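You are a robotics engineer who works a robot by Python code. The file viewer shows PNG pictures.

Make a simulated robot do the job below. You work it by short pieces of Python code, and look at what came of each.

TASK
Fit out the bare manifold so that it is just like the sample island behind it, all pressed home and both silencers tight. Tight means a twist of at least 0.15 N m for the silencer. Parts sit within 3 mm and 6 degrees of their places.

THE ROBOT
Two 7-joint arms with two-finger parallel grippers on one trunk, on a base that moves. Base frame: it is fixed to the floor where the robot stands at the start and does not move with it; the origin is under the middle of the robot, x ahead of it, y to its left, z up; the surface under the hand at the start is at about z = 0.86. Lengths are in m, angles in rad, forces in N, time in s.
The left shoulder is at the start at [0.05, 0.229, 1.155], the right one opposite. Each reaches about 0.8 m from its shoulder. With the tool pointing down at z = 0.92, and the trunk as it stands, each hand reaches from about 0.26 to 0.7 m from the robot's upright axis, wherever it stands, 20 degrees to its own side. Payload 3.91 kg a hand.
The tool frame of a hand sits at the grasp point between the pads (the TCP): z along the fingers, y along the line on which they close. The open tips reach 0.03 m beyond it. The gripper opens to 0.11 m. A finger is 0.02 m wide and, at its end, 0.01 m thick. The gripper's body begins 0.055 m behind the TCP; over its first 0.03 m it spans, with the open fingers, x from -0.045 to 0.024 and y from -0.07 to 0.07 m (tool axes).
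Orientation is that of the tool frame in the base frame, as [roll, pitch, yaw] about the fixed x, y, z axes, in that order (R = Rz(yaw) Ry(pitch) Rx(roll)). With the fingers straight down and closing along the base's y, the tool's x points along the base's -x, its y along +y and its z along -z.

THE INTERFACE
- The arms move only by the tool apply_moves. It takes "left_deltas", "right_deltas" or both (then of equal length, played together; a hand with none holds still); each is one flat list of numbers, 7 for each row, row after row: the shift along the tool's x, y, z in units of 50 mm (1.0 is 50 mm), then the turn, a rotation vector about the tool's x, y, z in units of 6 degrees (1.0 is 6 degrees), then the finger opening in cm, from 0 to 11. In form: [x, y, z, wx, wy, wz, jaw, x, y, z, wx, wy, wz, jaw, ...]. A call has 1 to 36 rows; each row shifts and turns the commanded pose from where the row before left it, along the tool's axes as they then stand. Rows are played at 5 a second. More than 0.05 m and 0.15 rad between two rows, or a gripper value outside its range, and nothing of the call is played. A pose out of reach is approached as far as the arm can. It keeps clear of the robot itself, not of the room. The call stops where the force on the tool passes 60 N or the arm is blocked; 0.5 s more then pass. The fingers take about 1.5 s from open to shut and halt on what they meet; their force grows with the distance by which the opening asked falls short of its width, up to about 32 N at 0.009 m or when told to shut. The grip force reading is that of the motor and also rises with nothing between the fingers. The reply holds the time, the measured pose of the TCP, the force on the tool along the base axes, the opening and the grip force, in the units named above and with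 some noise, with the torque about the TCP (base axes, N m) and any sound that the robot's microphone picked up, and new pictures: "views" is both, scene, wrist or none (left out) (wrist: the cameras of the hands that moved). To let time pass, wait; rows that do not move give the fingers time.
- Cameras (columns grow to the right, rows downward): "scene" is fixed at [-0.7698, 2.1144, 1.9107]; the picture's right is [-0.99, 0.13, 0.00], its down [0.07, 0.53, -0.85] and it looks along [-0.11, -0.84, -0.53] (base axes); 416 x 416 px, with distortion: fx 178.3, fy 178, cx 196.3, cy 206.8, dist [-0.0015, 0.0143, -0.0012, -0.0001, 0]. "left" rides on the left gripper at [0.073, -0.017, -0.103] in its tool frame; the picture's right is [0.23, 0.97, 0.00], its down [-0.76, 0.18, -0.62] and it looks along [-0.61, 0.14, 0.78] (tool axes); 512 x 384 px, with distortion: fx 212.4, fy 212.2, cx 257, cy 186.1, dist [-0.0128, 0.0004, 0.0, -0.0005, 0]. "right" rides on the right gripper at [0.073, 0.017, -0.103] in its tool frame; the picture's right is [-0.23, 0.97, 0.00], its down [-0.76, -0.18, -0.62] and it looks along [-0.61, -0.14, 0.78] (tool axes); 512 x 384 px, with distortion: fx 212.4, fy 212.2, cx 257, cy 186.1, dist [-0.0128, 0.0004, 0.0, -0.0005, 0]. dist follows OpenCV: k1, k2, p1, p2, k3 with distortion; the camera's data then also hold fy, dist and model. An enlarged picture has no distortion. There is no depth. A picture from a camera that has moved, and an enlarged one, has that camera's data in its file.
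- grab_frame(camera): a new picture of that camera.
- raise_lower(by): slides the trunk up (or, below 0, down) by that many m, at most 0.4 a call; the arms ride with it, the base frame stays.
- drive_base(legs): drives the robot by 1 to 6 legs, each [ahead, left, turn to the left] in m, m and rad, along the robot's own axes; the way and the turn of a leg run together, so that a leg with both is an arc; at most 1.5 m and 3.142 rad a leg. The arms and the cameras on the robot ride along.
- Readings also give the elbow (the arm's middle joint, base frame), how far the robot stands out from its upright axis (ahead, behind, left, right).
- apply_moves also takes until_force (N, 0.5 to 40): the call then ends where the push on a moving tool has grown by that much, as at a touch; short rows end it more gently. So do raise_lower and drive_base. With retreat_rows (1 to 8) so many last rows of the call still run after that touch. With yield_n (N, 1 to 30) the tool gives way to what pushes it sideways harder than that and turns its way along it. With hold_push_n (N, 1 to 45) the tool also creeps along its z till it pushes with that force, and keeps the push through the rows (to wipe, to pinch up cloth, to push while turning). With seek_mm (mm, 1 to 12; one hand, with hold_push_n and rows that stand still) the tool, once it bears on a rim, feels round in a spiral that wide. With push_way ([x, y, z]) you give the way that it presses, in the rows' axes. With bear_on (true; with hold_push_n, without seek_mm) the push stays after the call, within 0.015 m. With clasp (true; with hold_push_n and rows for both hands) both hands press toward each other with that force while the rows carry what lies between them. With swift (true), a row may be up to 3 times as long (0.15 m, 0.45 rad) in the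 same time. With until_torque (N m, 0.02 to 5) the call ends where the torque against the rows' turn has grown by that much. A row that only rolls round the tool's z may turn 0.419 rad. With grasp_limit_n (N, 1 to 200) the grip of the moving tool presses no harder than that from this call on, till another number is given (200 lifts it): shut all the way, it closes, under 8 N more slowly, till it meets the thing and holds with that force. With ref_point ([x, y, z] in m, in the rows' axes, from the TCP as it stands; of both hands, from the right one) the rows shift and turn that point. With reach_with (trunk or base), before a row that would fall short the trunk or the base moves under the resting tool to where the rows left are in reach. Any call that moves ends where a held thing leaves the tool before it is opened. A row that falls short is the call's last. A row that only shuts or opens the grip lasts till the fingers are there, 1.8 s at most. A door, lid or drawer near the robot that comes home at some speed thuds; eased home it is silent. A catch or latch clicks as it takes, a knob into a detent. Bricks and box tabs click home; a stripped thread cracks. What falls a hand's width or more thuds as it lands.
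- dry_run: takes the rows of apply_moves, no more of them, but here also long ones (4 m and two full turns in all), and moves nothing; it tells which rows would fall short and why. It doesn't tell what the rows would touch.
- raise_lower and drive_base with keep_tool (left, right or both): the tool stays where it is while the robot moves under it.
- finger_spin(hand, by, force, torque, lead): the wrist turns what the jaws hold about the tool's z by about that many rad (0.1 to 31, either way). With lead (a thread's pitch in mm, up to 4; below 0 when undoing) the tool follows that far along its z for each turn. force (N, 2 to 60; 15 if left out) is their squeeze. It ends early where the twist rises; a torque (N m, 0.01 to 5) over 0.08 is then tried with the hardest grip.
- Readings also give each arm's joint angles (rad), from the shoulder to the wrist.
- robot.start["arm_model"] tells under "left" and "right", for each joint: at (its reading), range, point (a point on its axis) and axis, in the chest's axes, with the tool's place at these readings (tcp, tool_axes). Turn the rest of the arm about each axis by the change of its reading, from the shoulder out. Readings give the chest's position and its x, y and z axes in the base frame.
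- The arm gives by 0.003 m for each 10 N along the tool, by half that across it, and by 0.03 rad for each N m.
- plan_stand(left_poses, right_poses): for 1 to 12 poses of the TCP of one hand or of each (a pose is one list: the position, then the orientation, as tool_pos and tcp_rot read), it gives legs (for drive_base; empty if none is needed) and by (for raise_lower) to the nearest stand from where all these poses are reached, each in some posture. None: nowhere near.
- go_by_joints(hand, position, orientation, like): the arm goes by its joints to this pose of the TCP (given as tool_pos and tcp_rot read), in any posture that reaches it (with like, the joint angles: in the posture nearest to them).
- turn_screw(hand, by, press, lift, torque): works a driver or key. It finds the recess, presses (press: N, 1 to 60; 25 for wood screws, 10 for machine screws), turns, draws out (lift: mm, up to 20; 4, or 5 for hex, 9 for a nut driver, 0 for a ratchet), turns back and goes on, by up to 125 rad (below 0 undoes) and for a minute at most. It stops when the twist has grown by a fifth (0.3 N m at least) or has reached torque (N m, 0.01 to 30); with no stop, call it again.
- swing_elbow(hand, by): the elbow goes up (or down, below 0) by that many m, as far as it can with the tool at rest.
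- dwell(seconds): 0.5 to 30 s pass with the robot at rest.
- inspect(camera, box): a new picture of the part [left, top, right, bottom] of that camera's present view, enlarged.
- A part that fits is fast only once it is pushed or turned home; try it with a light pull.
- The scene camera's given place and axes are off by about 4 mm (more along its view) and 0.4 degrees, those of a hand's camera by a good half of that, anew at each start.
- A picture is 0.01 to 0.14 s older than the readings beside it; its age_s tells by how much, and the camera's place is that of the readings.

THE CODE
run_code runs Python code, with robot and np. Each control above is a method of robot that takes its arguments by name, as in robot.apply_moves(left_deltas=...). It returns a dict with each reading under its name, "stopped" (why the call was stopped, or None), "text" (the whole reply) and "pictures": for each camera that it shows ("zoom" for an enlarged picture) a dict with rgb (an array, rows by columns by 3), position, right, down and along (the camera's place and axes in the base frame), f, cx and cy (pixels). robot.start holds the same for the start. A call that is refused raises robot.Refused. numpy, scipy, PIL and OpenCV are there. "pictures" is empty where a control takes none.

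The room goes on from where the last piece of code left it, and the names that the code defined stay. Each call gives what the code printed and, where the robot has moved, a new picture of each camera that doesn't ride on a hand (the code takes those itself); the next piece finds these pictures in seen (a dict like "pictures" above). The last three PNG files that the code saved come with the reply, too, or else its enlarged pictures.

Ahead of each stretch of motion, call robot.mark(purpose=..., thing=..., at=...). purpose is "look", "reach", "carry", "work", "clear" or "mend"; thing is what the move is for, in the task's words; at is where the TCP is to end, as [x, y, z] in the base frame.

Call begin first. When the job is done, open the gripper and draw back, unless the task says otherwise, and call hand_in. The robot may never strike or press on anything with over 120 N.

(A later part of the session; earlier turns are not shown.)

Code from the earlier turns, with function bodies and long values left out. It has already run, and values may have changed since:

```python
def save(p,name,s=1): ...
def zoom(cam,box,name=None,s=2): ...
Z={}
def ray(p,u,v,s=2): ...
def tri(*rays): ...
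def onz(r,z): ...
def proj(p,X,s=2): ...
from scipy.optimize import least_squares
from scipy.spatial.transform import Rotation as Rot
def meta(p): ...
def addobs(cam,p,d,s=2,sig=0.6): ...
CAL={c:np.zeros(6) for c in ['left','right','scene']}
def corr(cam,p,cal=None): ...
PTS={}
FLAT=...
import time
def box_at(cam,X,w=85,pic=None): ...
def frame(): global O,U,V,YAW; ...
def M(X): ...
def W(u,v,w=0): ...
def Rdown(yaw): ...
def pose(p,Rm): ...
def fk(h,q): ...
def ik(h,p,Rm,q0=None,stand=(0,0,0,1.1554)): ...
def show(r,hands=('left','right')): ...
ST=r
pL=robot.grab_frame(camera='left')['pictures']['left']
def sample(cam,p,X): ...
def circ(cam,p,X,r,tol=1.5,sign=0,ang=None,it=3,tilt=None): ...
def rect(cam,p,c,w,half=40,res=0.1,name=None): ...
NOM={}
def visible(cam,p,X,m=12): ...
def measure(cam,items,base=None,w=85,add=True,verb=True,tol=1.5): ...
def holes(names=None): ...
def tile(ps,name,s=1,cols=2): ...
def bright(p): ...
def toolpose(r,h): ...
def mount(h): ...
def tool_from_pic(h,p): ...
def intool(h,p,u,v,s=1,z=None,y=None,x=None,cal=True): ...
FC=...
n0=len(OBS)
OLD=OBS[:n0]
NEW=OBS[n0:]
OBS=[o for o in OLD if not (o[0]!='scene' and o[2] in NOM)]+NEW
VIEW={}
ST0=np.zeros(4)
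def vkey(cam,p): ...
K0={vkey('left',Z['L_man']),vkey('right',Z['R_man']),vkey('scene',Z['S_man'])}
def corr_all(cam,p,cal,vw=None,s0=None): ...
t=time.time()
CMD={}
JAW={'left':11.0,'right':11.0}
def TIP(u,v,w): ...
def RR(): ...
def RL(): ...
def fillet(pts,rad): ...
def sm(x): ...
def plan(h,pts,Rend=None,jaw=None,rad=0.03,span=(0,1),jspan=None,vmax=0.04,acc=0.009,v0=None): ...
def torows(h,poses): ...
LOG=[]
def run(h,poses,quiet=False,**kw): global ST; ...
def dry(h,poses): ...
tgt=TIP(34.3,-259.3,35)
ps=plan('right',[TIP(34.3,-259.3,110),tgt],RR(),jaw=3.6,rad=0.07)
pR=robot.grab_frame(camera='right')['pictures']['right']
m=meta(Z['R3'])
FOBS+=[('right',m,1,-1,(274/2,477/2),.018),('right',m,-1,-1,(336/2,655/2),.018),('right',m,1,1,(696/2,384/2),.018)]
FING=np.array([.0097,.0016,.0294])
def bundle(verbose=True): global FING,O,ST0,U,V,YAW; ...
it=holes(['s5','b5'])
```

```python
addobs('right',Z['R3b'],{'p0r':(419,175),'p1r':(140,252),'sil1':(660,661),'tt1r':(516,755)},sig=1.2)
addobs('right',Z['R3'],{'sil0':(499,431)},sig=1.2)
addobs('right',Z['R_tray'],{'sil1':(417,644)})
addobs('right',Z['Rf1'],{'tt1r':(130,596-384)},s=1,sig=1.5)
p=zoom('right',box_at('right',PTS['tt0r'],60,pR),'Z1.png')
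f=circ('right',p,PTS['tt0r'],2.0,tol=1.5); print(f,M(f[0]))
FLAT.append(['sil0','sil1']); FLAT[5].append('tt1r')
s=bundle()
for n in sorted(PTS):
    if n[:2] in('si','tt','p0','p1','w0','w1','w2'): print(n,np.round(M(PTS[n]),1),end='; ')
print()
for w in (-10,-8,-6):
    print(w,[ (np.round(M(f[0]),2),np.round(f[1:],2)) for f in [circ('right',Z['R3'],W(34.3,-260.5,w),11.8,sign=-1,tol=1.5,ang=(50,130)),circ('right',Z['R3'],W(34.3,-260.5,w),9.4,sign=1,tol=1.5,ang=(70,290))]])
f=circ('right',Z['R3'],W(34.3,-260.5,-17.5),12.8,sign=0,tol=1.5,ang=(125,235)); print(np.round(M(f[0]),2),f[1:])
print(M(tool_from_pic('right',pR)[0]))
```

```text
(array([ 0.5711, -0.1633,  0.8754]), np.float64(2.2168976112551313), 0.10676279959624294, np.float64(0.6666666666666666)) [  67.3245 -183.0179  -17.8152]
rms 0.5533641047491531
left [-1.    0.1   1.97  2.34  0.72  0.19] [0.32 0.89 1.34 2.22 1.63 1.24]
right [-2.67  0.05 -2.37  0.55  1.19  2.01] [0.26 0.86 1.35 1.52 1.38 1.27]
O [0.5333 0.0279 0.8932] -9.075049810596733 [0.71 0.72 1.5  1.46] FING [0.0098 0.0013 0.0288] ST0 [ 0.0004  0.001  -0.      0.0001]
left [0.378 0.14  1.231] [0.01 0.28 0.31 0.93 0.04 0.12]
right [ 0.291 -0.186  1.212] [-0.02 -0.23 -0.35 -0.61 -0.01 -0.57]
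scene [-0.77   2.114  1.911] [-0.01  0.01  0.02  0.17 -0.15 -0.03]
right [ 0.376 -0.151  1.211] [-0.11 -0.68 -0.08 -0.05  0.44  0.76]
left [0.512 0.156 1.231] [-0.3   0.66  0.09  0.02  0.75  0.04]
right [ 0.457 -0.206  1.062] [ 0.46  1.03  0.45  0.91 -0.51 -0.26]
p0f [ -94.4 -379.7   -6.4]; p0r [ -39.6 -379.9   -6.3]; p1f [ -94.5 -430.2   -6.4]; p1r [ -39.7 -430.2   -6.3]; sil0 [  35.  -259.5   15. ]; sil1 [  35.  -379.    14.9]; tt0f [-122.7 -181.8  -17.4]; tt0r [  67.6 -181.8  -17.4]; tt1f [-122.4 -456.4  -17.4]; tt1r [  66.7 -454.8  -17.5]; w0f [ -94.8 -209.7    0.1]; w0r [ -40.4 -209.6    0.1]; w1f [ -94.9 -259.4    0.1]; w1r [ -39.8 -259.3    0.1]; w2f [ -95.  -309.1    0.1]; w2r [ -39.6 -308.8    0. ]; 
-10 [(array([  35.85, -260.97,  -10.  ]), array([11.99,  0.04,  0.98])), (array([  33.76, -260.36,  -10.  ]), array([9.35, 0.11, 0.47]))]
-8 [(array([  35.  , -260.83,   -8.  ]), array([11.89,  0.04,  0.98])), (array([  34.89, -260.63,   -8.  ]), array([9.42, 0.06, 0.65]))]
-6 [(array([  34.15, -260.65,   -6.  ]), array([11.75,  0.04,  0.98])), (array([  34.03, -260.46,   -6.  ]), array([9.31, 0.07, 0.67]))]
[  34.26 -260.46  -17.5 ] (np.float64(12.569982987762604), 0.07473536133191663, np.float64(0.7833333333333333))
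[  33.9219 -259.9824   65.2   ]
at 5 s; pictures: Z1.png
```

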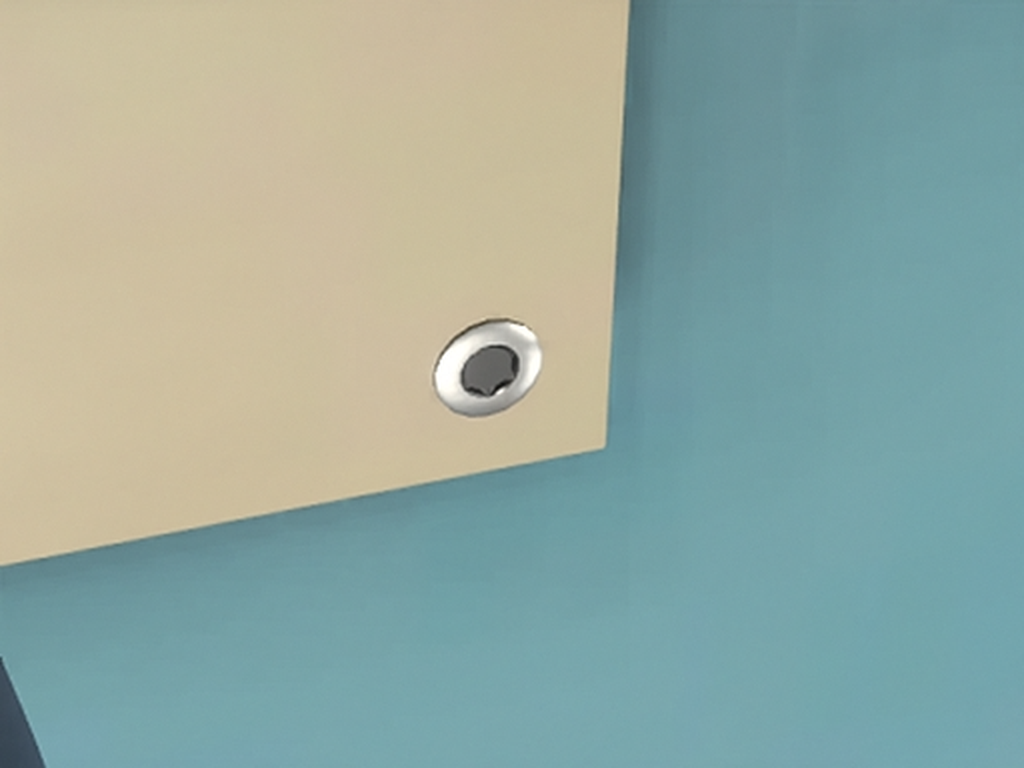

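```python
def shift(h,du,dv,w=None,dw=0):
    P=CMD[h][0]+(U*du+V*dv)/1000
    P=P.copy(); P[2]=(O[2]+(w+30)/1000) if w is not None else P[2]+dw/1000
    return P
def grip(h,j,n=1): return [(CMD[h][0],CMD[h][1],j)]*n
def with_grip(ps,j,n=1): return ps+[(ps[-1][0],ps[-1][1],j)]*n
ps=plan('right',[shift('right',0.6,-0.6,-15)],vmax=0.02)
r=run('right',with_grip(ps,0.0))
pR=robot.grab_frame(camera='right')['pictures']['right']; print(M(tool_from_pic('right',pR)[0]))
Z['R4']=zoom('right',[200,100,320,190],'Z1.png')
```

```text
t 6.9 stopped: None
right tip [  33.9  -260.49  -16.99] rot [-3.138, -0.002, 2.985] F [-0.2, 0.0, 0.2] T [-0.02, -0.01, 0.01] open 0.0239 gf 32.2
  rows 6 meas-cmd [-1.1  -0.62 -1.99] [-3.2  2.5  1.4]
   ["right joints allow a turn about the tool's z of: [5.236, -0.698]"]
[  36.2483 -257.7225   14.4059]
at 7 s; pictures: scene, Z1.png
```

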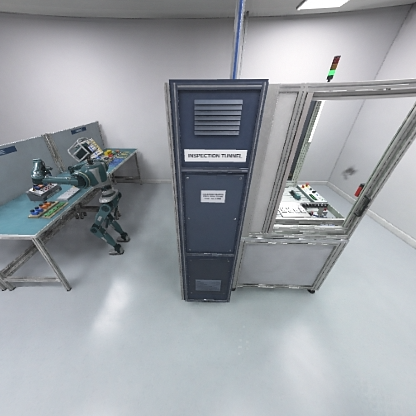

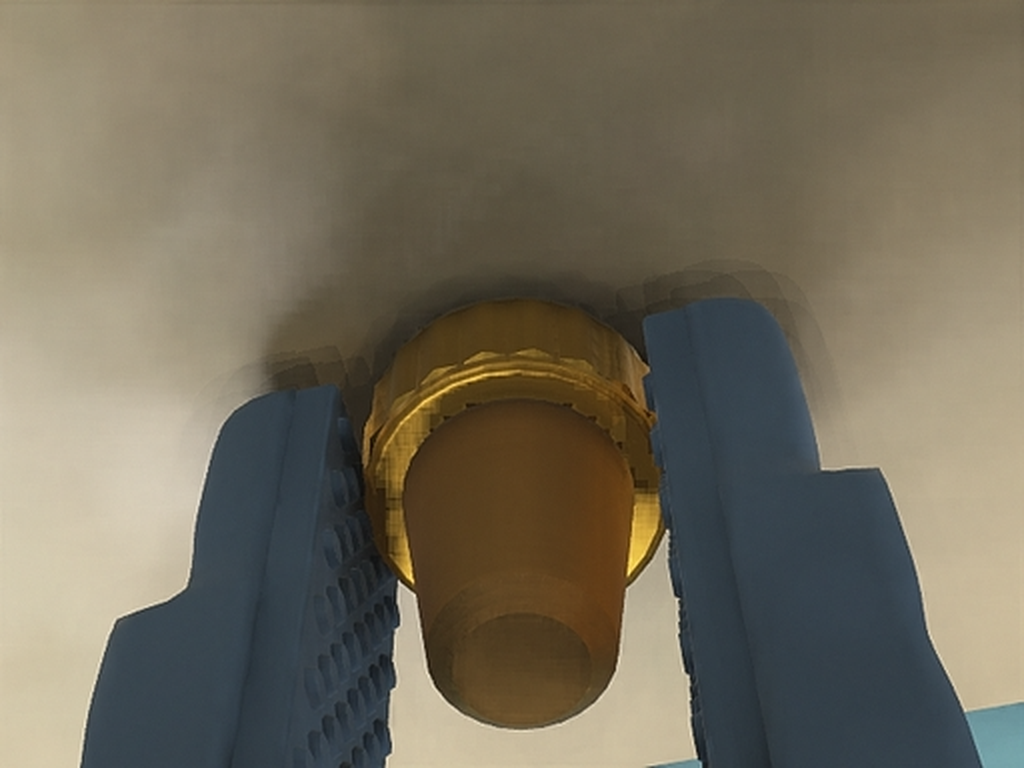

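```python
def cmdpic(h,p,pose=None):
    P,Rt=CMD[h] if pose is None else pose; t,Rc=mount(h); q=dict(p); q['position']=P+Rt@t; q['right'],q['down'],q['along']=(Rt@Rc).T
    return q
def tipM(h,pose=None):
    P,Rt=CMD[h] if pose is None else pose; return M(P+Rt[:,2]*.03)
c=tipM('right'); print('cmd tip',c)
q=cmdpic('right',Z['R4'])
for w in (-9,-8,-7):
    print(w,[ (np.round(M(f[0])-c,2),np.round(f[1:],2)) for f in [circ('right',q,W(c[0],c[1],w),11.9,sign=0,tol=1,ang=(140,220)),circ('right',q,W(c[0],c[1],w),9.4,sign=1,tol=1.2,ang=(80,280))]])
f=circ('right',q,W(c[0],c[1],-17.5),12.6,sign=0,tol=1.2,ang=(135,225)); print(np.round(M(f[0])-c,2),f[1:])
print('top',M(onz(ray(corr('right',q),526,660),O[2]+.015))-c)
ps=plan('right',[shift('right',0,0,50),TIP(0,-113,50),TIP(0,-113,26)],rad=0.035,v0=(0.018,0.012))
print(np.round([M(p[0])-[0,0,30] for p in ps],1))
robot.mark(purpose='carry',thing='silencer',at=[float(x) for x in TIP(0,-113,8)])
r=run('right',ps)
pR=robot.grab_frame(camera='right')['pictures']['right']; save(pR,'R.png',2)
Z['R5']=zoom('right',[190,70,330,175],'Z1.png')
Z['S5']=zoom('scene',[58,176,82,200],'Z2.png')
```

```text
cmd tip [  35.0591 -259.7663  -15.    ]
-9 [(array([ 1.24, -0.03,  6.  ]), array([13.27,  0.12,  0.9 ])), (array([-1.11, -0.05,  6.  ]), array([9.06, 0.13, 0.6 ]))]
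-8 [(array([ 1.96, -0.46,  7.  ]), array([12.57,  0.1 ,  0.85])), (array([ 1.1 , -0.13,  7.  ]), array([9.59, 0.08, 0.77]))]
-7 [(array([ 1.41, -0.32,  8.  ]), array([12.52,  0.09,  0.85])), (array([ 0.5 , -0.01,  8.  ]), array([9.51, 0.09, 0.78]))]
[ 0.11  0.07 -2.5 ] (np.float64(12.566753072771053), 0.07718851628671632, np.float64(0.8666666666666667))
top [ 0.4151  0.2742 30.    ]
[[  35.1 -259.8   -9.3]
 [  35.1 -259.8    2.2]
 [  35.  -259.7   17.4]
 [  34.3 -256.8   32.6]
 [  32.5 -249.1   43.2]
 [  29.5 -236.4   49. ]
 [  25.4 -219.4   50. ]
 [  19.5 -194.8   50. ]
 [  12.9 -166.8   50. ]
 [   7.5 -144.4   50. ]
 [   3.5 -127.7   47.2]
 [   1.  -117.1   39.7]
 [   0.1 -113.3   30.4]
 [   0.  -113.    26. ]]
t 10.0 stopped: None
right tip [  -0.62 -112.52   25.41] rot [-3.14, -0.004, 2.987] F [0.7, -0.6, 0.0] T [0.0, -0.03, -0.01] open 0.0239 gf 32.0
  rows 14 meas-cmd [-0.5   0.53 -0.59] [-1.   4.2  3.4]
   ["right joints allow a turn about the tool's z of: [4.887, -1.047]"]
at 10 s; pictures: scene, R.png, Z1.png, Z2.png
```

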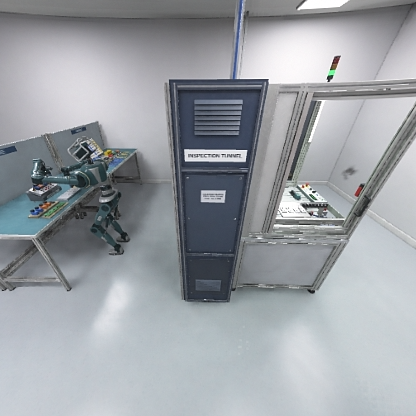

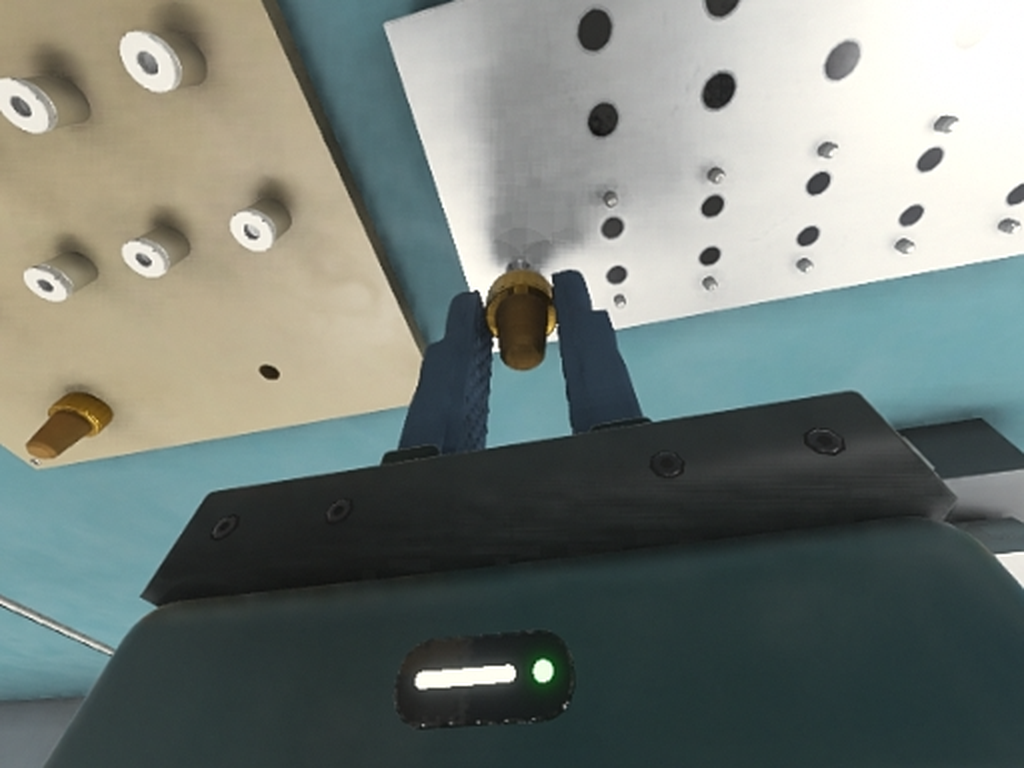

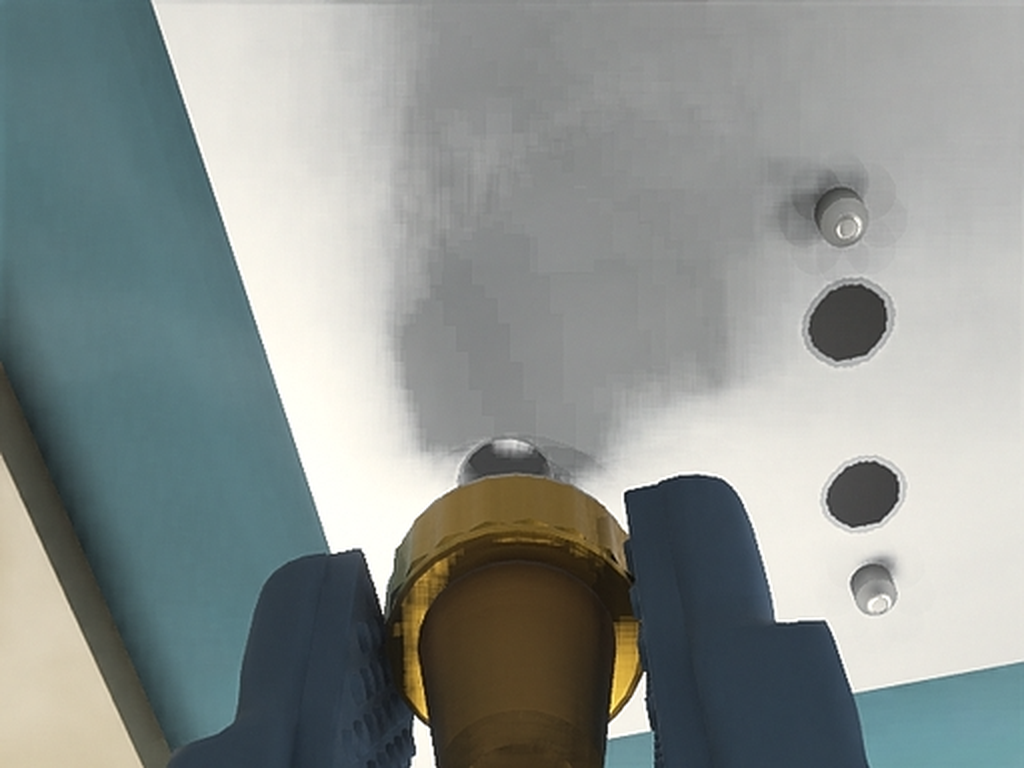

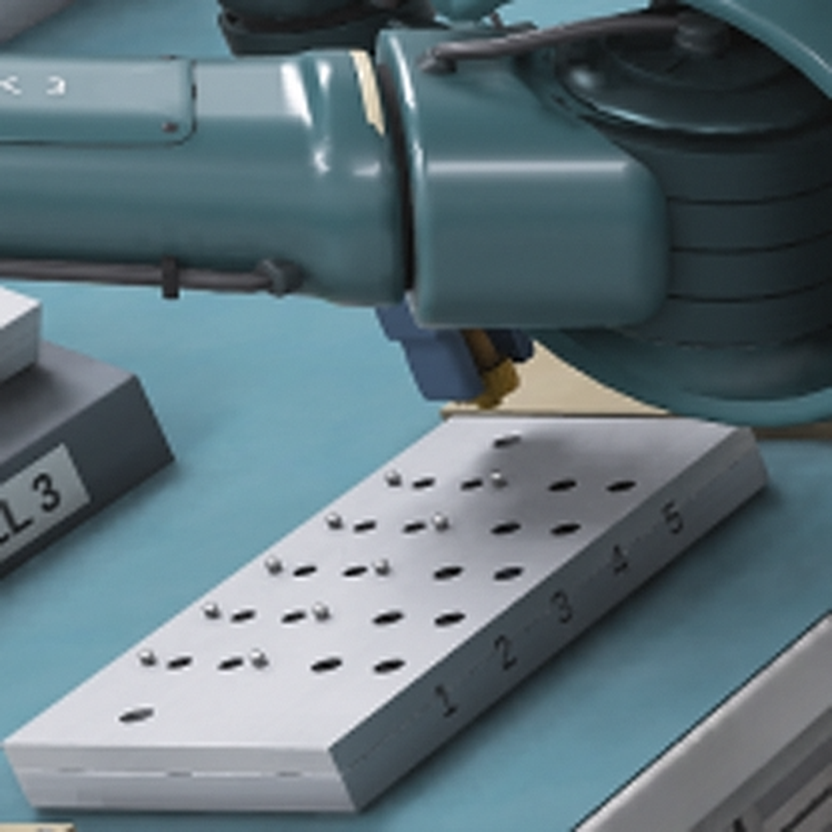

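```python
def survey(h,items,w=130,tol=1.5,verb=False,base=None):
    """circle fits in enlarged pictures whose pose is the commanded one; gives observations"""
    if base is None: base=robot.grab_frame(camera=h)['pictures'][h]
    base=cmdpic(h,base); pics=[]; out=[]
    for n,(X,r,sg) in items.items():
        if not visible(h,base,X,10): continue
        u,v=proj(corr(h,base),X,1)
        if v>(215-0.17*(u-256) if h=='right' else 215+0.17*(u-256))+15: continue
        p=next((p for p in pics if visible(h,p,X,45)),None)
        if p is None:
            p=cmdpic(h,zoom(h,box_at(h,X,w,base))); p['_m']=meta(p); pics.append(p)
        f=circ(h,p,X,r,sign=sg,tol=tol)
        if f is None: continue
        good=f[3]>0.85 and abs(f[1]-r)<0.35
        if verb: print(n,np.round(M(f[0])-M(X),2)[:2],'r%.2f rms%.2f in%.2f'%f[1:],'' if good else 'BAD')
        if good: out.append((h,p['_m'],n,*proj(corr(h,p),f[0],1),0.6,X))
    return out
def locate(h,obs,verb=True):
    """where the tool truly stands: shift of its tip (mm, manifold axes) and turn (mrad) against the commanded pose"""
    P,Rt=CMD[h]; T=P+Rt[:,2]*.03; B=np.c_[U,V,[0,0,1]]
    def res(x):
        Rx=Rot.from_rotvec(B@x[3:]/1000).as_matrix(); r=[]
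        for _,p,n,u,v,_s,X in obs:
            Xc=Rx.T@(X-T-B@x[:3]/1000)+T
            r+=list((proj(corr(h,p),Xc,1)-[u,v])/p['f']/5e-4)
        return np.r_[r,x[:3]/2,x[3:]/5]
    s=least_squares(res,np.zeros(6),loss='soft_l1'); sd=np.sqrt(np.diag(np.linalg.inv(s.jac.T@s.jac)))
    if verb: print('locate n',len(obs),'err',np.round(s.x,2),'sd',np.round(sd,2),'rms %.2f'%np.sqrt(np.mean(s.fun**2)))
    return s.x
ob=survey('right',holes(),verb=True); e=locate('right',ob)
OBS+=[o[:6] for o in ob]
c=tipM('right'); q=cmdpic('right',Z['R5'])
f=circ('right',q,W(c[0],c[1],c[2]-2.5),12.6,sign=1,tol=1.2,ang=(135,225)); print('collar foot',np.round(M(f[0])-c,2),f[1:])
f=circ('right',q,W(c[0],c[1],c[2]+8),9.5,sign=1,tol=1.2,ang=(80,280)); print('body',np.round(M(f[0])-c,2),f[1:])
f=circ('right',q,W(0,-113,0),5.4,sign=1,tol=1.2,ang=(125,235)); print('hole',np.round(M(f[0])-c,2),f[1:])
pL=robot.grab_frame(camera='left')['pictures']['left']; save(pL,'L.png',2)
```

```text
r2 [ 0.13 -0.17] r4.98 rms0.07 in1.00 
a2 [ 0.34 -0.18] r4.03 rms0.07 in1.00 
b2 [ 0.4  -0.17] r4.03 rms0.07 in1.00 
r3 [-0.05 -0.31] r4.99 rms0.06 in1.00 
a3 [ 0.16 -0.36] r4.02 rms0.07 in1.00 
b3 [ 0.19 -0.38] r4.02 rms0.07 in1.00 
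r4 [-0.19 -0.37] r4.98 rms0.06 in1.00 
a4 [-0.02 -0.45] r4.02 rms0.07 in1.00 
b4 [-0.01 -0.5 ] r4.01 rms0.07 in1.00 
f5 [-0.25 -0.26] r4.97 rms0.06 in1.00 
r5 [-0.33 -0.32] r4.97 rms0.06 in1.00 
a5 [-0.21 -0.46] r4.01 rms0.07 in1.00 
b5 [-0.22 -0.51] r4.01 rms0.06 in1.00 
s5 [ 0.17 -0.67] r5.82 rms0.12 in0.54 BAD
locate n 13 err [ 0.53  0.61 -0.02 -2.6   3.66  3.84] sd [0.08 0.04 0.2  1.28 1.62 0.46] rms 0.54
collar foot [ 0.69  0.03 -2.5 ] (np.float64(13.083690676400716), 0.09341365939708034, np.float64(0.9833333333333333))
body [-0.21  0.24  8.  ] (np.float64(9.558253021899414), 0.12969963246736216, np.float64(0.55))
hole [  1.2   -0.98 -26.  ] (np.float64(6.143862998279034), 0.09794451663462639, np.float64(0.6))
at 10 s; pictures: L.png
```

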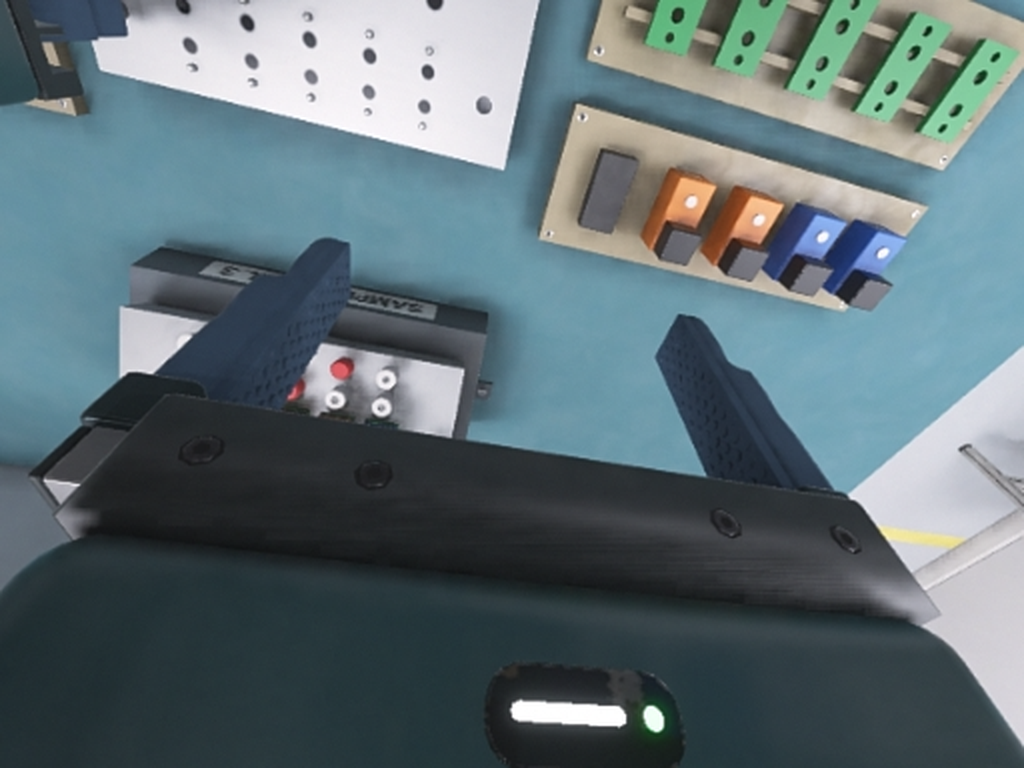

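```python
ps=plan('right',[shift('right',-0.65,-0.6,19),shift('right',-0.65,-0.6,2)],rad=0.003,vmax=0.003)
r=run('right',ps,until_force=5)
print(r['text'])
pR=robot.grab_frame(camera='right')['pictures']['right']; print(M(tool_from_pic('right',pR)[0])-[0,0,30])
Z['R6']=zoom('right',[190,70,330,175],'Z1.png')
Z['S6']=zoom('scene',[58,176,82,200],'Z2.png')
```

```text
t 12.2 stopped: stopped in row 9 (right hand): the force on the tool changed by as much as was asked; the commanded pose now lies on the row's line, as far along as the tool got
right tip [  -0.98 -113.7     8.61] rot [-3.14, -0.002, 2.987] F [0.8, -0.7, 0.2] T [0.0, -0.01, 0.0] open 0.0239 gf 31.4
  rows 9 meas-cmd [-0.27 -0.05  6.61] [-1.3  2.2  3.4]
   ["right joints allow a turn about the tool's z of: [4.887, -1.047]", "stopped in row 9 (right hand): the force on the tool changed by as much as was asked; the commanded pose now lies on the row's line, as far along as the tool got"]
clock: 12.2
left_tool_pos: [0.5866, 0.1619, 1.1267]
left_tcp_rot: [-3.141, 0.001, 2.985]
left_wrist_force: [0.2, 0.7, -0.4]
left_moment: [-0.01, -0.02, 0.01]
left_opening: 0.1103
left_finger_force: 0.0
left_joint angles: [1.908, 0.656, -1.51, 1.679, -1.271, 1.801, -2.075]
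left_elbow: [0.4702, 0.4296, 1.241]
right_tool_pos: [0.5145, -0.0842, 0.9318]
right_tcp_rot: [-3.14, -0.002, 2.987]
right_wrist_force: [0.8, -0.7, 0.2]
right_moment: [0.0, -0.01, 0.0]
right_opening: 0.0239
right_finger_force: 31.4
right_joint angles: [1.433, 0.576, -1.522, 1.878, -1.686, 1.583, -1.845]
right_elbow: [0.3745, -0.3493, 1.1195]
right joints allow a turn about the tool's z of: [4.887, -1.047]
trunk travel left (down, up): [-0.376, 0.127]
robot x, y, heading: [0.118, 0.0779, -0.152]
stands out: [0.497, 0.295, 0.465, 0.439]
chest position: [0.1168, 0.0767, 1.1561]
chest axes: [[0.9879, -0.155, 0.0], [0.155, 0.9879, 0.0], [0.0, 0.0, 1.0]]
stopped in row 9 (right hand): the force on the tool changed by as much as was asked; the commanded pose now lies on the row's line, as far along as the tool got
[  -0.5514 -113.8201    7.7561]
at 12 s; pictures: scene, Z1.png, Z2.png
```

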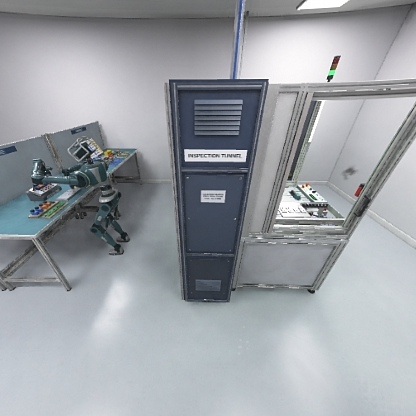

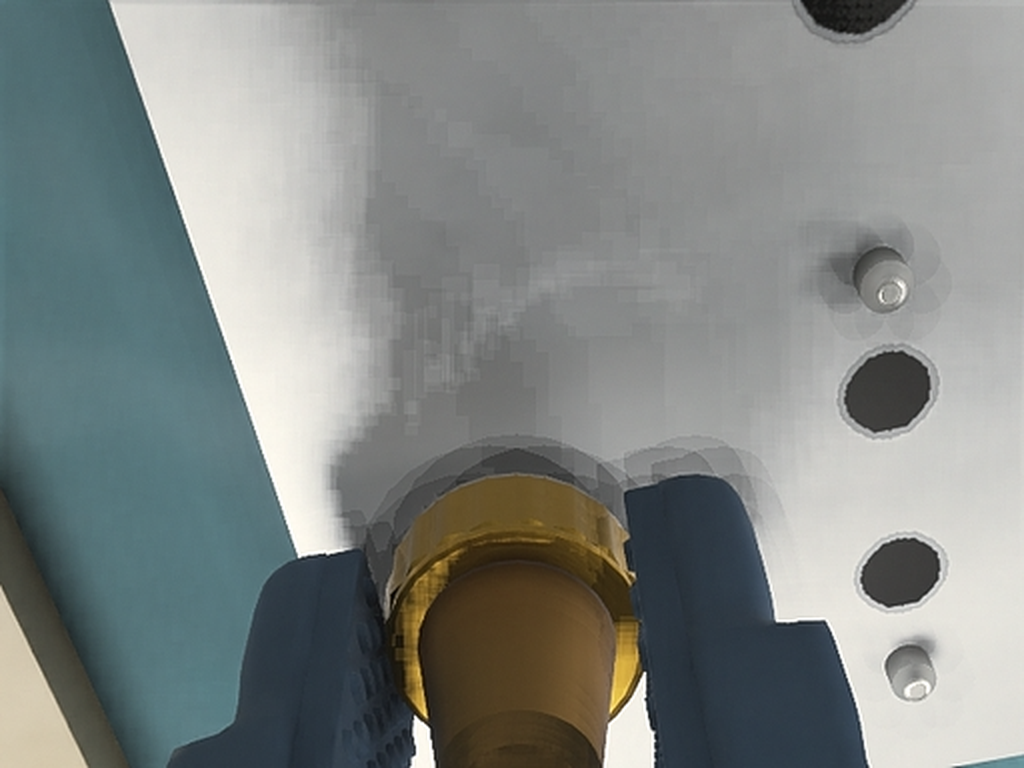

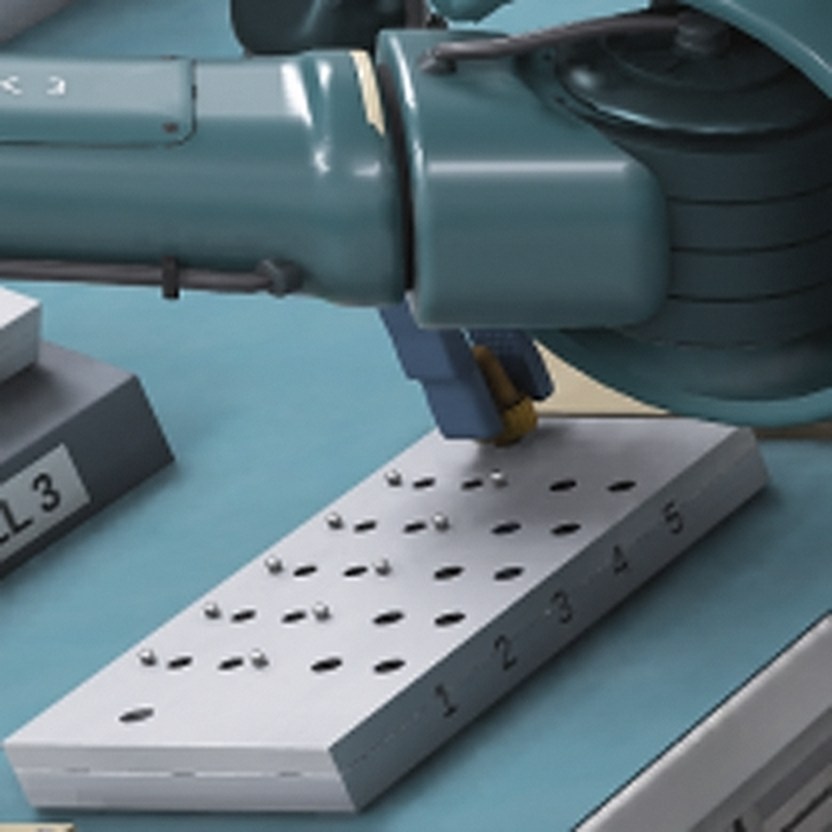

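```python
def resync(h,r=None,w_only=True):
    """after a stop: take the height from the readings, then refine by the holes"""
    r=ST if r is None else r
    P,Rm=toolpose(r,h); b=robot.grab_frame(camera=h)['pictures'][h]; Q,Rq=tool_from_pic(h,b)
    if w_only:
        C=CMD[h][0].copy(); C[2]=(P[2]+Q[2])/2; CMD[h]=(C,CMD[h][1])
    else:
        y=Rot.from_matrix(Rm@Rdown(0).T).as_rotvec()[2]; y2=Rot.from_matrix(Rq@Rdown(0).T).as_rotvec()[2]
        CMD[h]=((P+Q)/2,Rdown((y+y2)/2))
    return b
b=resync('right'); print(tipM('right'))
ob=survey('right',holes(),base=b); e=locate('right',ob)
robot.mark(purpose='work',thing='silencer',at=[float(x) for x in TIP(0,-113,3)])
r=robot.finger_spin(hand='right',by=6.3,force=15,torque=0.2,lead=1.5); ST=r
show(r,['right']); print(r['text'].split('chest axes')[1])
pR=robot.grab_frame(camera='right')['pictures']['right']; save(pR,'R.png',2)
Z['R7']=zoom('right',[190,70,330,175],'Z1.png')
```

```text
[  -0.65   -113.6       8.1831]
locate n 12 err [ 0.66  0.63  0.23 -2.54  3.12  5.27] sd [0.06 0.04 0.18 1.16 1.75 0.43] rms 0.55
t 29.4 stopped: None
right tip [   1.13 -113.23    7.11] rot [3.139, -0.007, -0.172] F [-0.1, 0.3, 0.8] T [0.04, 0.0, 0.01] open 0.0381 gf 0.1
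: [[0.9879, -0.155, 0.0], [0.155, 0.9879, 0.0], [0.0, 0.0, 1.0]]
fingers rolled: 6.301
strokes: 3
at 29 s; pictures: scene, R.png, Z1.png
```

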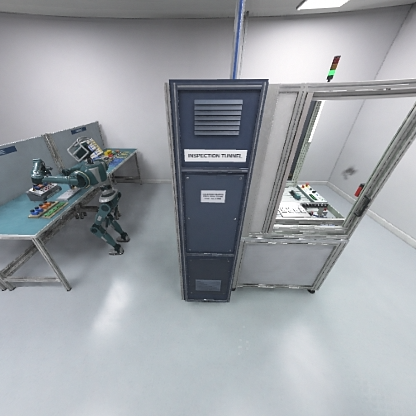

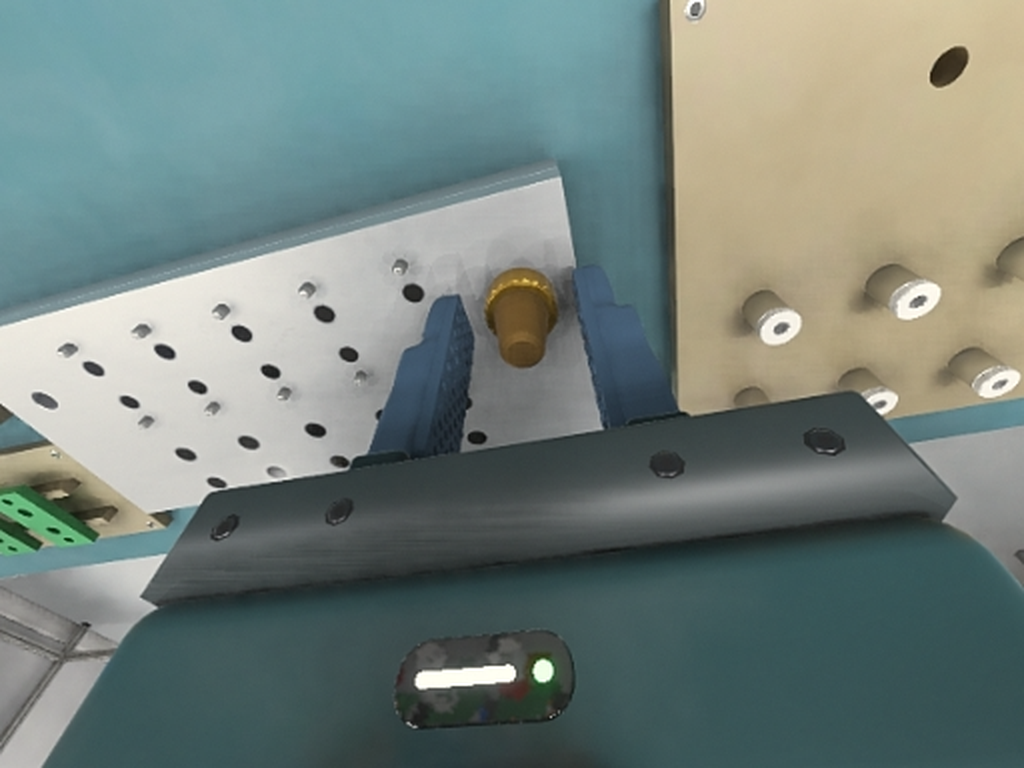

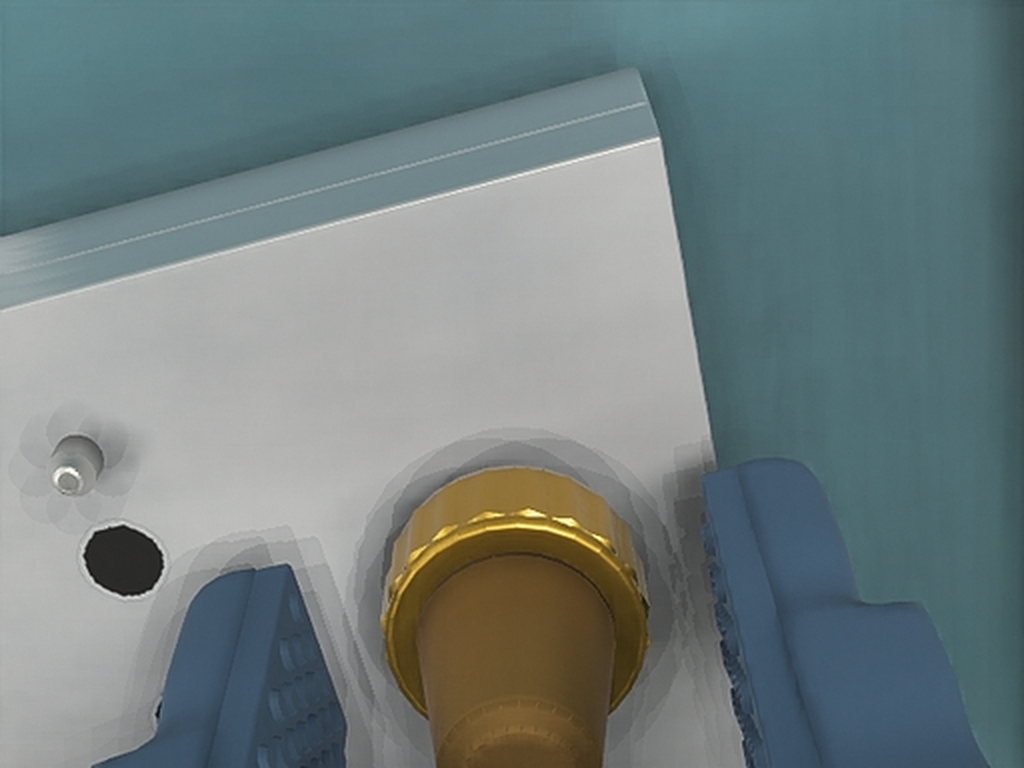

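```python
Cprev=CMD['right']
CMD['right']=(Cprev[0]-[0,0,.0015],Rdown(YAW+np.pi-0.0135))
print(tipM('right'),M(tool_from_pic('right',pR)[0]),Rot.from_matrix(tool_from_pic('right',pR)[1]@CMD['right'][1].T).as_rotvec())
ob2=survey('right',holes(),verb=True,tol=2.2); e=locate('right',ob2)
c=tipM('right'); q=cmdpic('right',Z['R7'])
for w in (3,4,5):
    f=circ('right',q,W(c[0],c[1],w),12.6,sign=1,tol=1.5,ang=(-45,45)); print('collar foot',np.round(M(f[0])-c+e[:3]*0,2),np.round(f[1:],2))
for w in (11,13,15):
    f=circ('right',q,W(c[0],c[1],w),9.5,sign=1,tol=1.5,ang=(-100,100)); print('body',np.round(M(f[0])-c,2),np.round(f[1:],2))
```

```text
[  -0.65   -113.6       6.6831] [   0.7517 -113.3639   36.9763] [-0.0031 -0.0079 -0.0009]
f1 [ 0.16 -2.03] r4.95 rms0.08 in1.00 
r1 [ 0.18 -2.25] r4.94 rms0.07 in1.00 
a1 [ 0.19 -2.62] r3.98 rms0.08 in0.99 
b1 [ 0.07 -2.81] r3.98 rms0.07 in1.00 
f2 [ 0.17 -1.74] r4.96 rms0.08 in0.99 
r2 [ 0.16 -1.94] r4.93 rms0.06 in1.00 
a2 [ 0.2  -2.23] r3.98 rms0.07 in1.00 
b2 [ 0.09 -2.38] r3.97 rms0.07 in1.00 
f3 [ 0.14 -1.46] r4.93 rms0.07 in1.00 
r3 [ 0.16 -1.63] r4.94 rms0.06 in1.00 
a3 [ 0.23 -1.86] r3.98 rms0.06 in1.00 
b3 [ 0.11 -1.97] r3.96 rms0.07 in1.00 
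f4 [0.82 0.85] r4.99 rms0.11 in0.39 BAD
r4 [ 0.5  -0.27] r4.00 rms0.11 in0.51 BAD
a4 [ 0.24 -1.51] r3.97 rms0.06 in1.00 
b4 [ 0.14 -1.6 ] r3.98 rms0.07 in1.00 
f5 [ 0.15 -1.05] r4.96 rms0.07 in1.00 
r5 [ 0.37 -0.96] r5.15 rms0.10 in0.53 BAD
a5 [ 0.16 -0.41] r3.43 rms0.11 in0.47 BAD
b5 [ 0.17 -1.22] r3.97 rms0.07 in1.00 
s1 [1.27 0.54] r6.04 rms0.13 in0.36 BAD
s5 [ 0.12 -0.36] r4.38 rms0.13 in0.39 BAD
locate n 16 err [ 0.22  0.8   0.99  1.9  -8.3  -1.66] sd [0.1  0.09 0.19 0.86 1.   0.49] rms 0.38
collar foot [ 0.41 -0.13 -3.68] [12.24  0.04  0.88]
collar foot [ 0.99 -0.26 -2.68] [12.11  0.05  0.92]
collar foot [ 0.29 -0.02 -1.68] [13.25  0.09  0.8 ]
body [-0.9  -0.47  4.32] [11.11  0.11  0.62]
body [-1.07  0.3   6.32] [10.08  0.09  0.82]
body [0.15 0.06 8.32] [9.89 0.09 0.82]
at 29 s; pictures: 108_zoom.png, 109_zoom.png, 110_zoom.png
```

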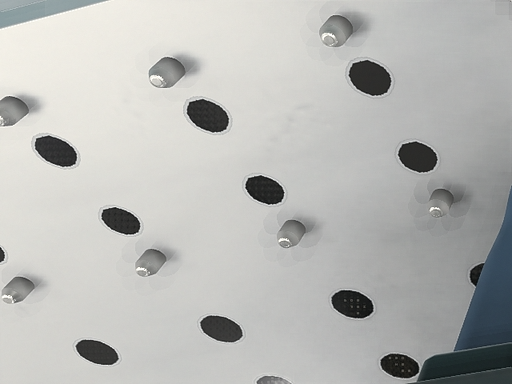

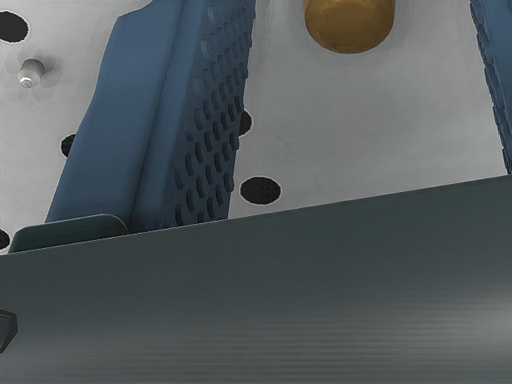

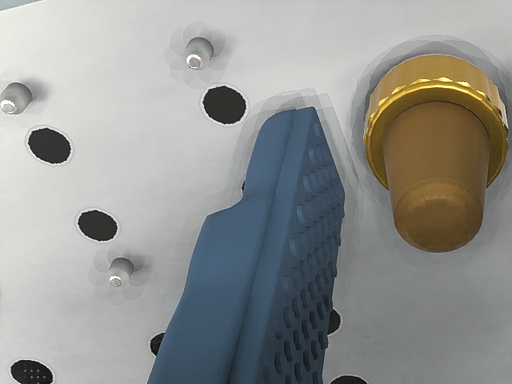

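```python
r=robot.finger_spin(hand='right',by=31,force=15,torque=0.23,lead=1.35); ST=r
show(r,['right']); print(r['text'].split('chest axes')[1]); print(r['right_joint angles'])
pR=robot.grab_frame(camera='right')['pictures']['right']; save(pR,'R.png',2)
Z['R8']=zoom('right',[190,70,330,175],'Z1.png')
Z['S8']=zoom('scene',[58,176,82,200],'Z2.png')
```

```text
t 104.9 stopped: the twist at the wrist rose to the torque asked for
right tip [   0.58 -114.2     2.71] rot [3.136, -0.008, -0.637] F [-0.1, 0.1, -0.3] T [0.01, 0.01, 0.02] open 0.0373 gf 0.0
: [[0.9879, -0.155, 0.0], [0.155, 0.9879, 0.0], [0.0, 0.0, 1.0]]
fingers rolled: 19.216
strokes: 8
stopped: the twist at the wrist rose to the torque asked for
[1.171, 0.529, -1.229, 1.874, -1.873, 1.798, 1.733]
at 105 s; pictures: scene, R.png, Z1.png, Z2.png
```

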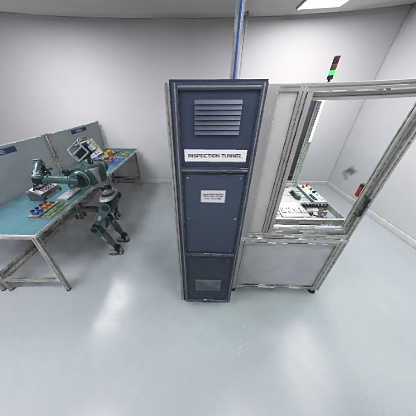

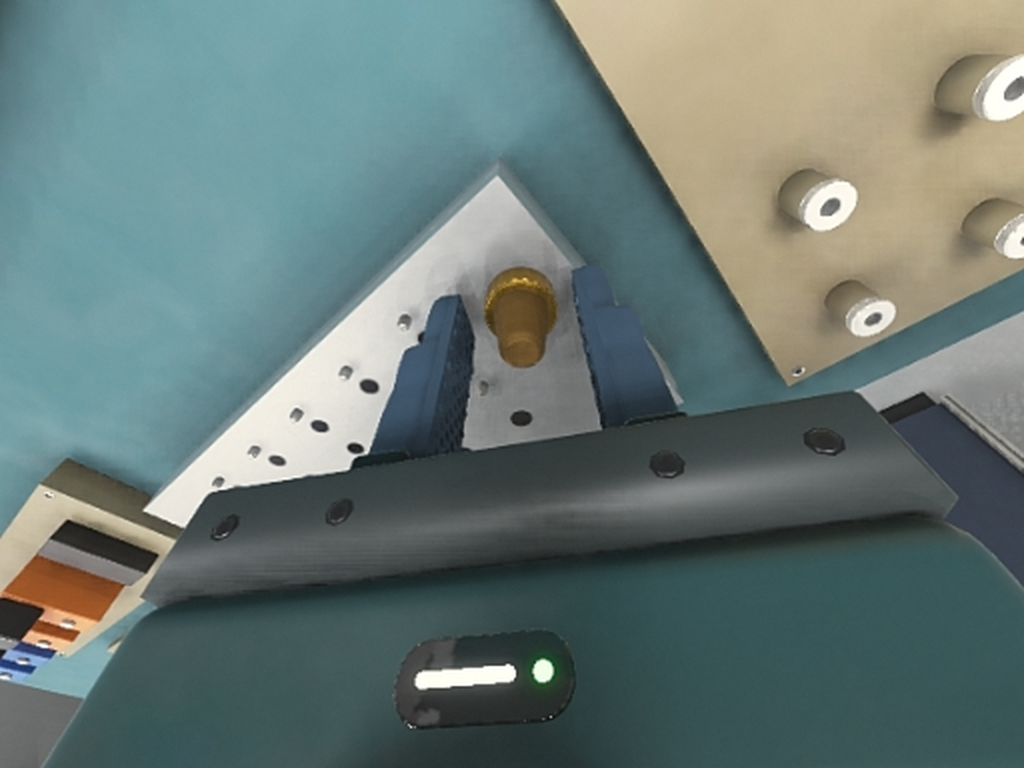

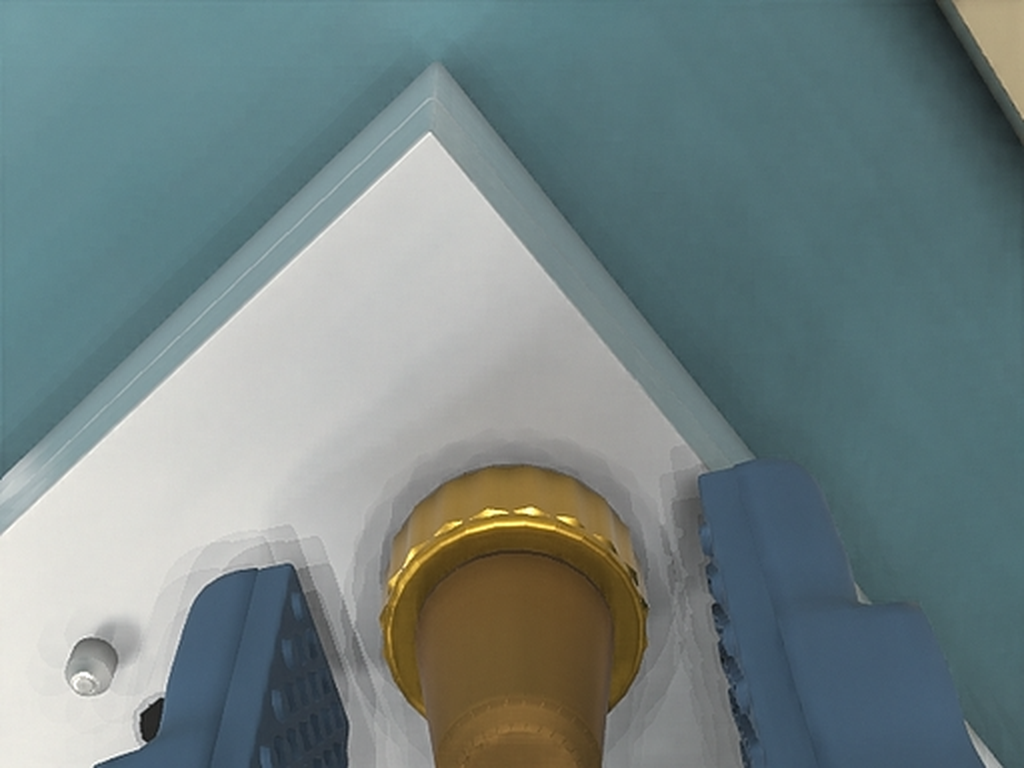

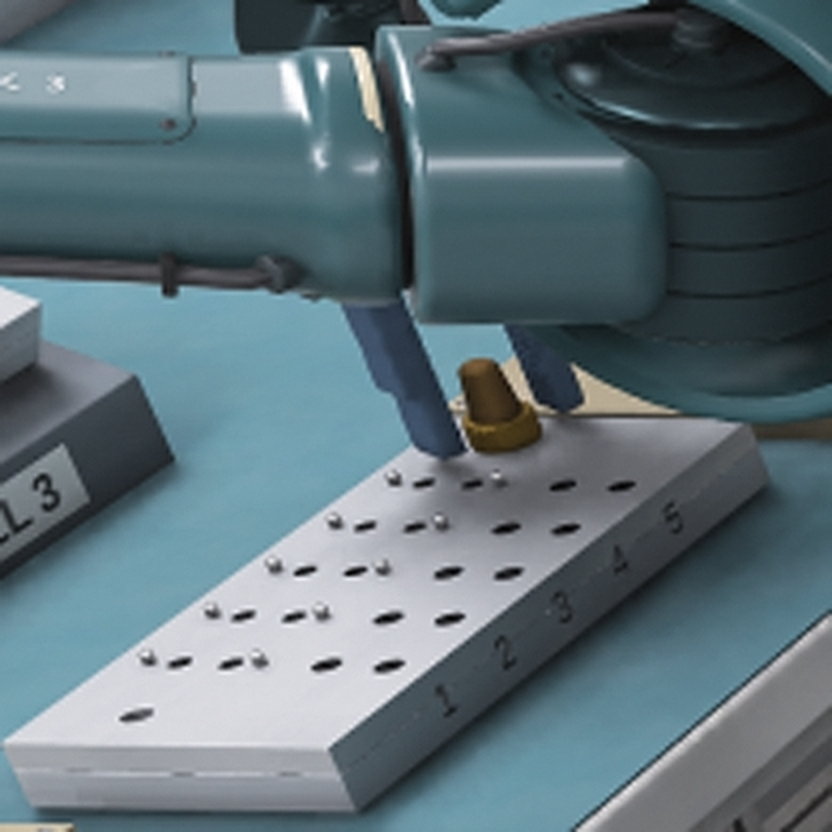

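```python
OBS+=[o[:6] for o in ob]
b=resync('right',w_only=False); JAW['right']=3.75
print(tipM('right'))
ob3=survey('right',holes(),base=b,tol=2.2); e=locate('right',ob3)
B=np.c_[U,V,[0,0,1]]
CMD['right']=(CMD['right'][0]+B@(e[:3]-[0.5,0.6,0.3])/1000,Rot.from_rotvec([0,0,(e[5]-2)/1000]).as_matrix()@CMD['right'][1])
print(tipM('right'))
ps=plan('right',[shift('right',0,0,75),TIP(35,-379,75),TIP(35,-379,30)],Rdown(YAW-np.pi/2),jaw=3.6,rad=0.035,span=(0.08,0.95))
print(len(ps),dry('right',ps))
robot.mark(purpose='reach',thing='second silencer',at=[float(x) for x in TIP(35,-379,-15)])
r=run('right',ps)
pR=robot.grab_frame(camera='right')['pictures']['right']; save(pR,'R.png',2)
Z['R9']=zoom('right',[200,80,320,170],'Z1.png')
q=cmdpic('right',Z['R9']); c=tipM('right')
print('foot',[(np.round(M(f[0])-c,2),np.round(f[1:],2)) for f in [circ('right',q,W(35,-379,-17.5),12.6,sign=1,tol=2,ang=(45,135))]])
print('top ring',[(np.round(M(f[0])-c,2),np.round(f[1:],2)) for f in [circ('right',q,W(35,-379,-7.5),9.5,sign=1,tol=2,ang=(-10,190))]])
```

```text
[   0.7304 -113.471     2.4422]
locate n 5 err [-1.37  1.01  0.64 -2.59 -3.74  0.18] sd [0.23 0.18 0.35 2.32 4.04 1.69] rms 0.39
[  -1.1389 -113.0603    2.7798]
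24 every row is in reach
t 110.0 stopped: None
right tip [  35.76 -379.65   32.21] rot [3.138, 0.008, 1.411] F [0.7, 0.3, 0.0] T [0.02, 0.02, 0.03] open 0.0362 gf 0.0
  rows 24 meas-cmd [ 0.65 -0.41  2.21] [-8.5 -2.3 -1.4]
   ["right joints allow a turn about the tool's z of: [4.014, -1.92]"]
foot [(array([  0.73,   1.02, -47.5 ]), array([12.41,  0.07,  0.97]))]
top ring [(array([ -0.71,   0.33, -37.5 ]), array([10.59,  0.09,  0.53]))]
at 110 s; pictures: scene, R.png, Z1.png
```

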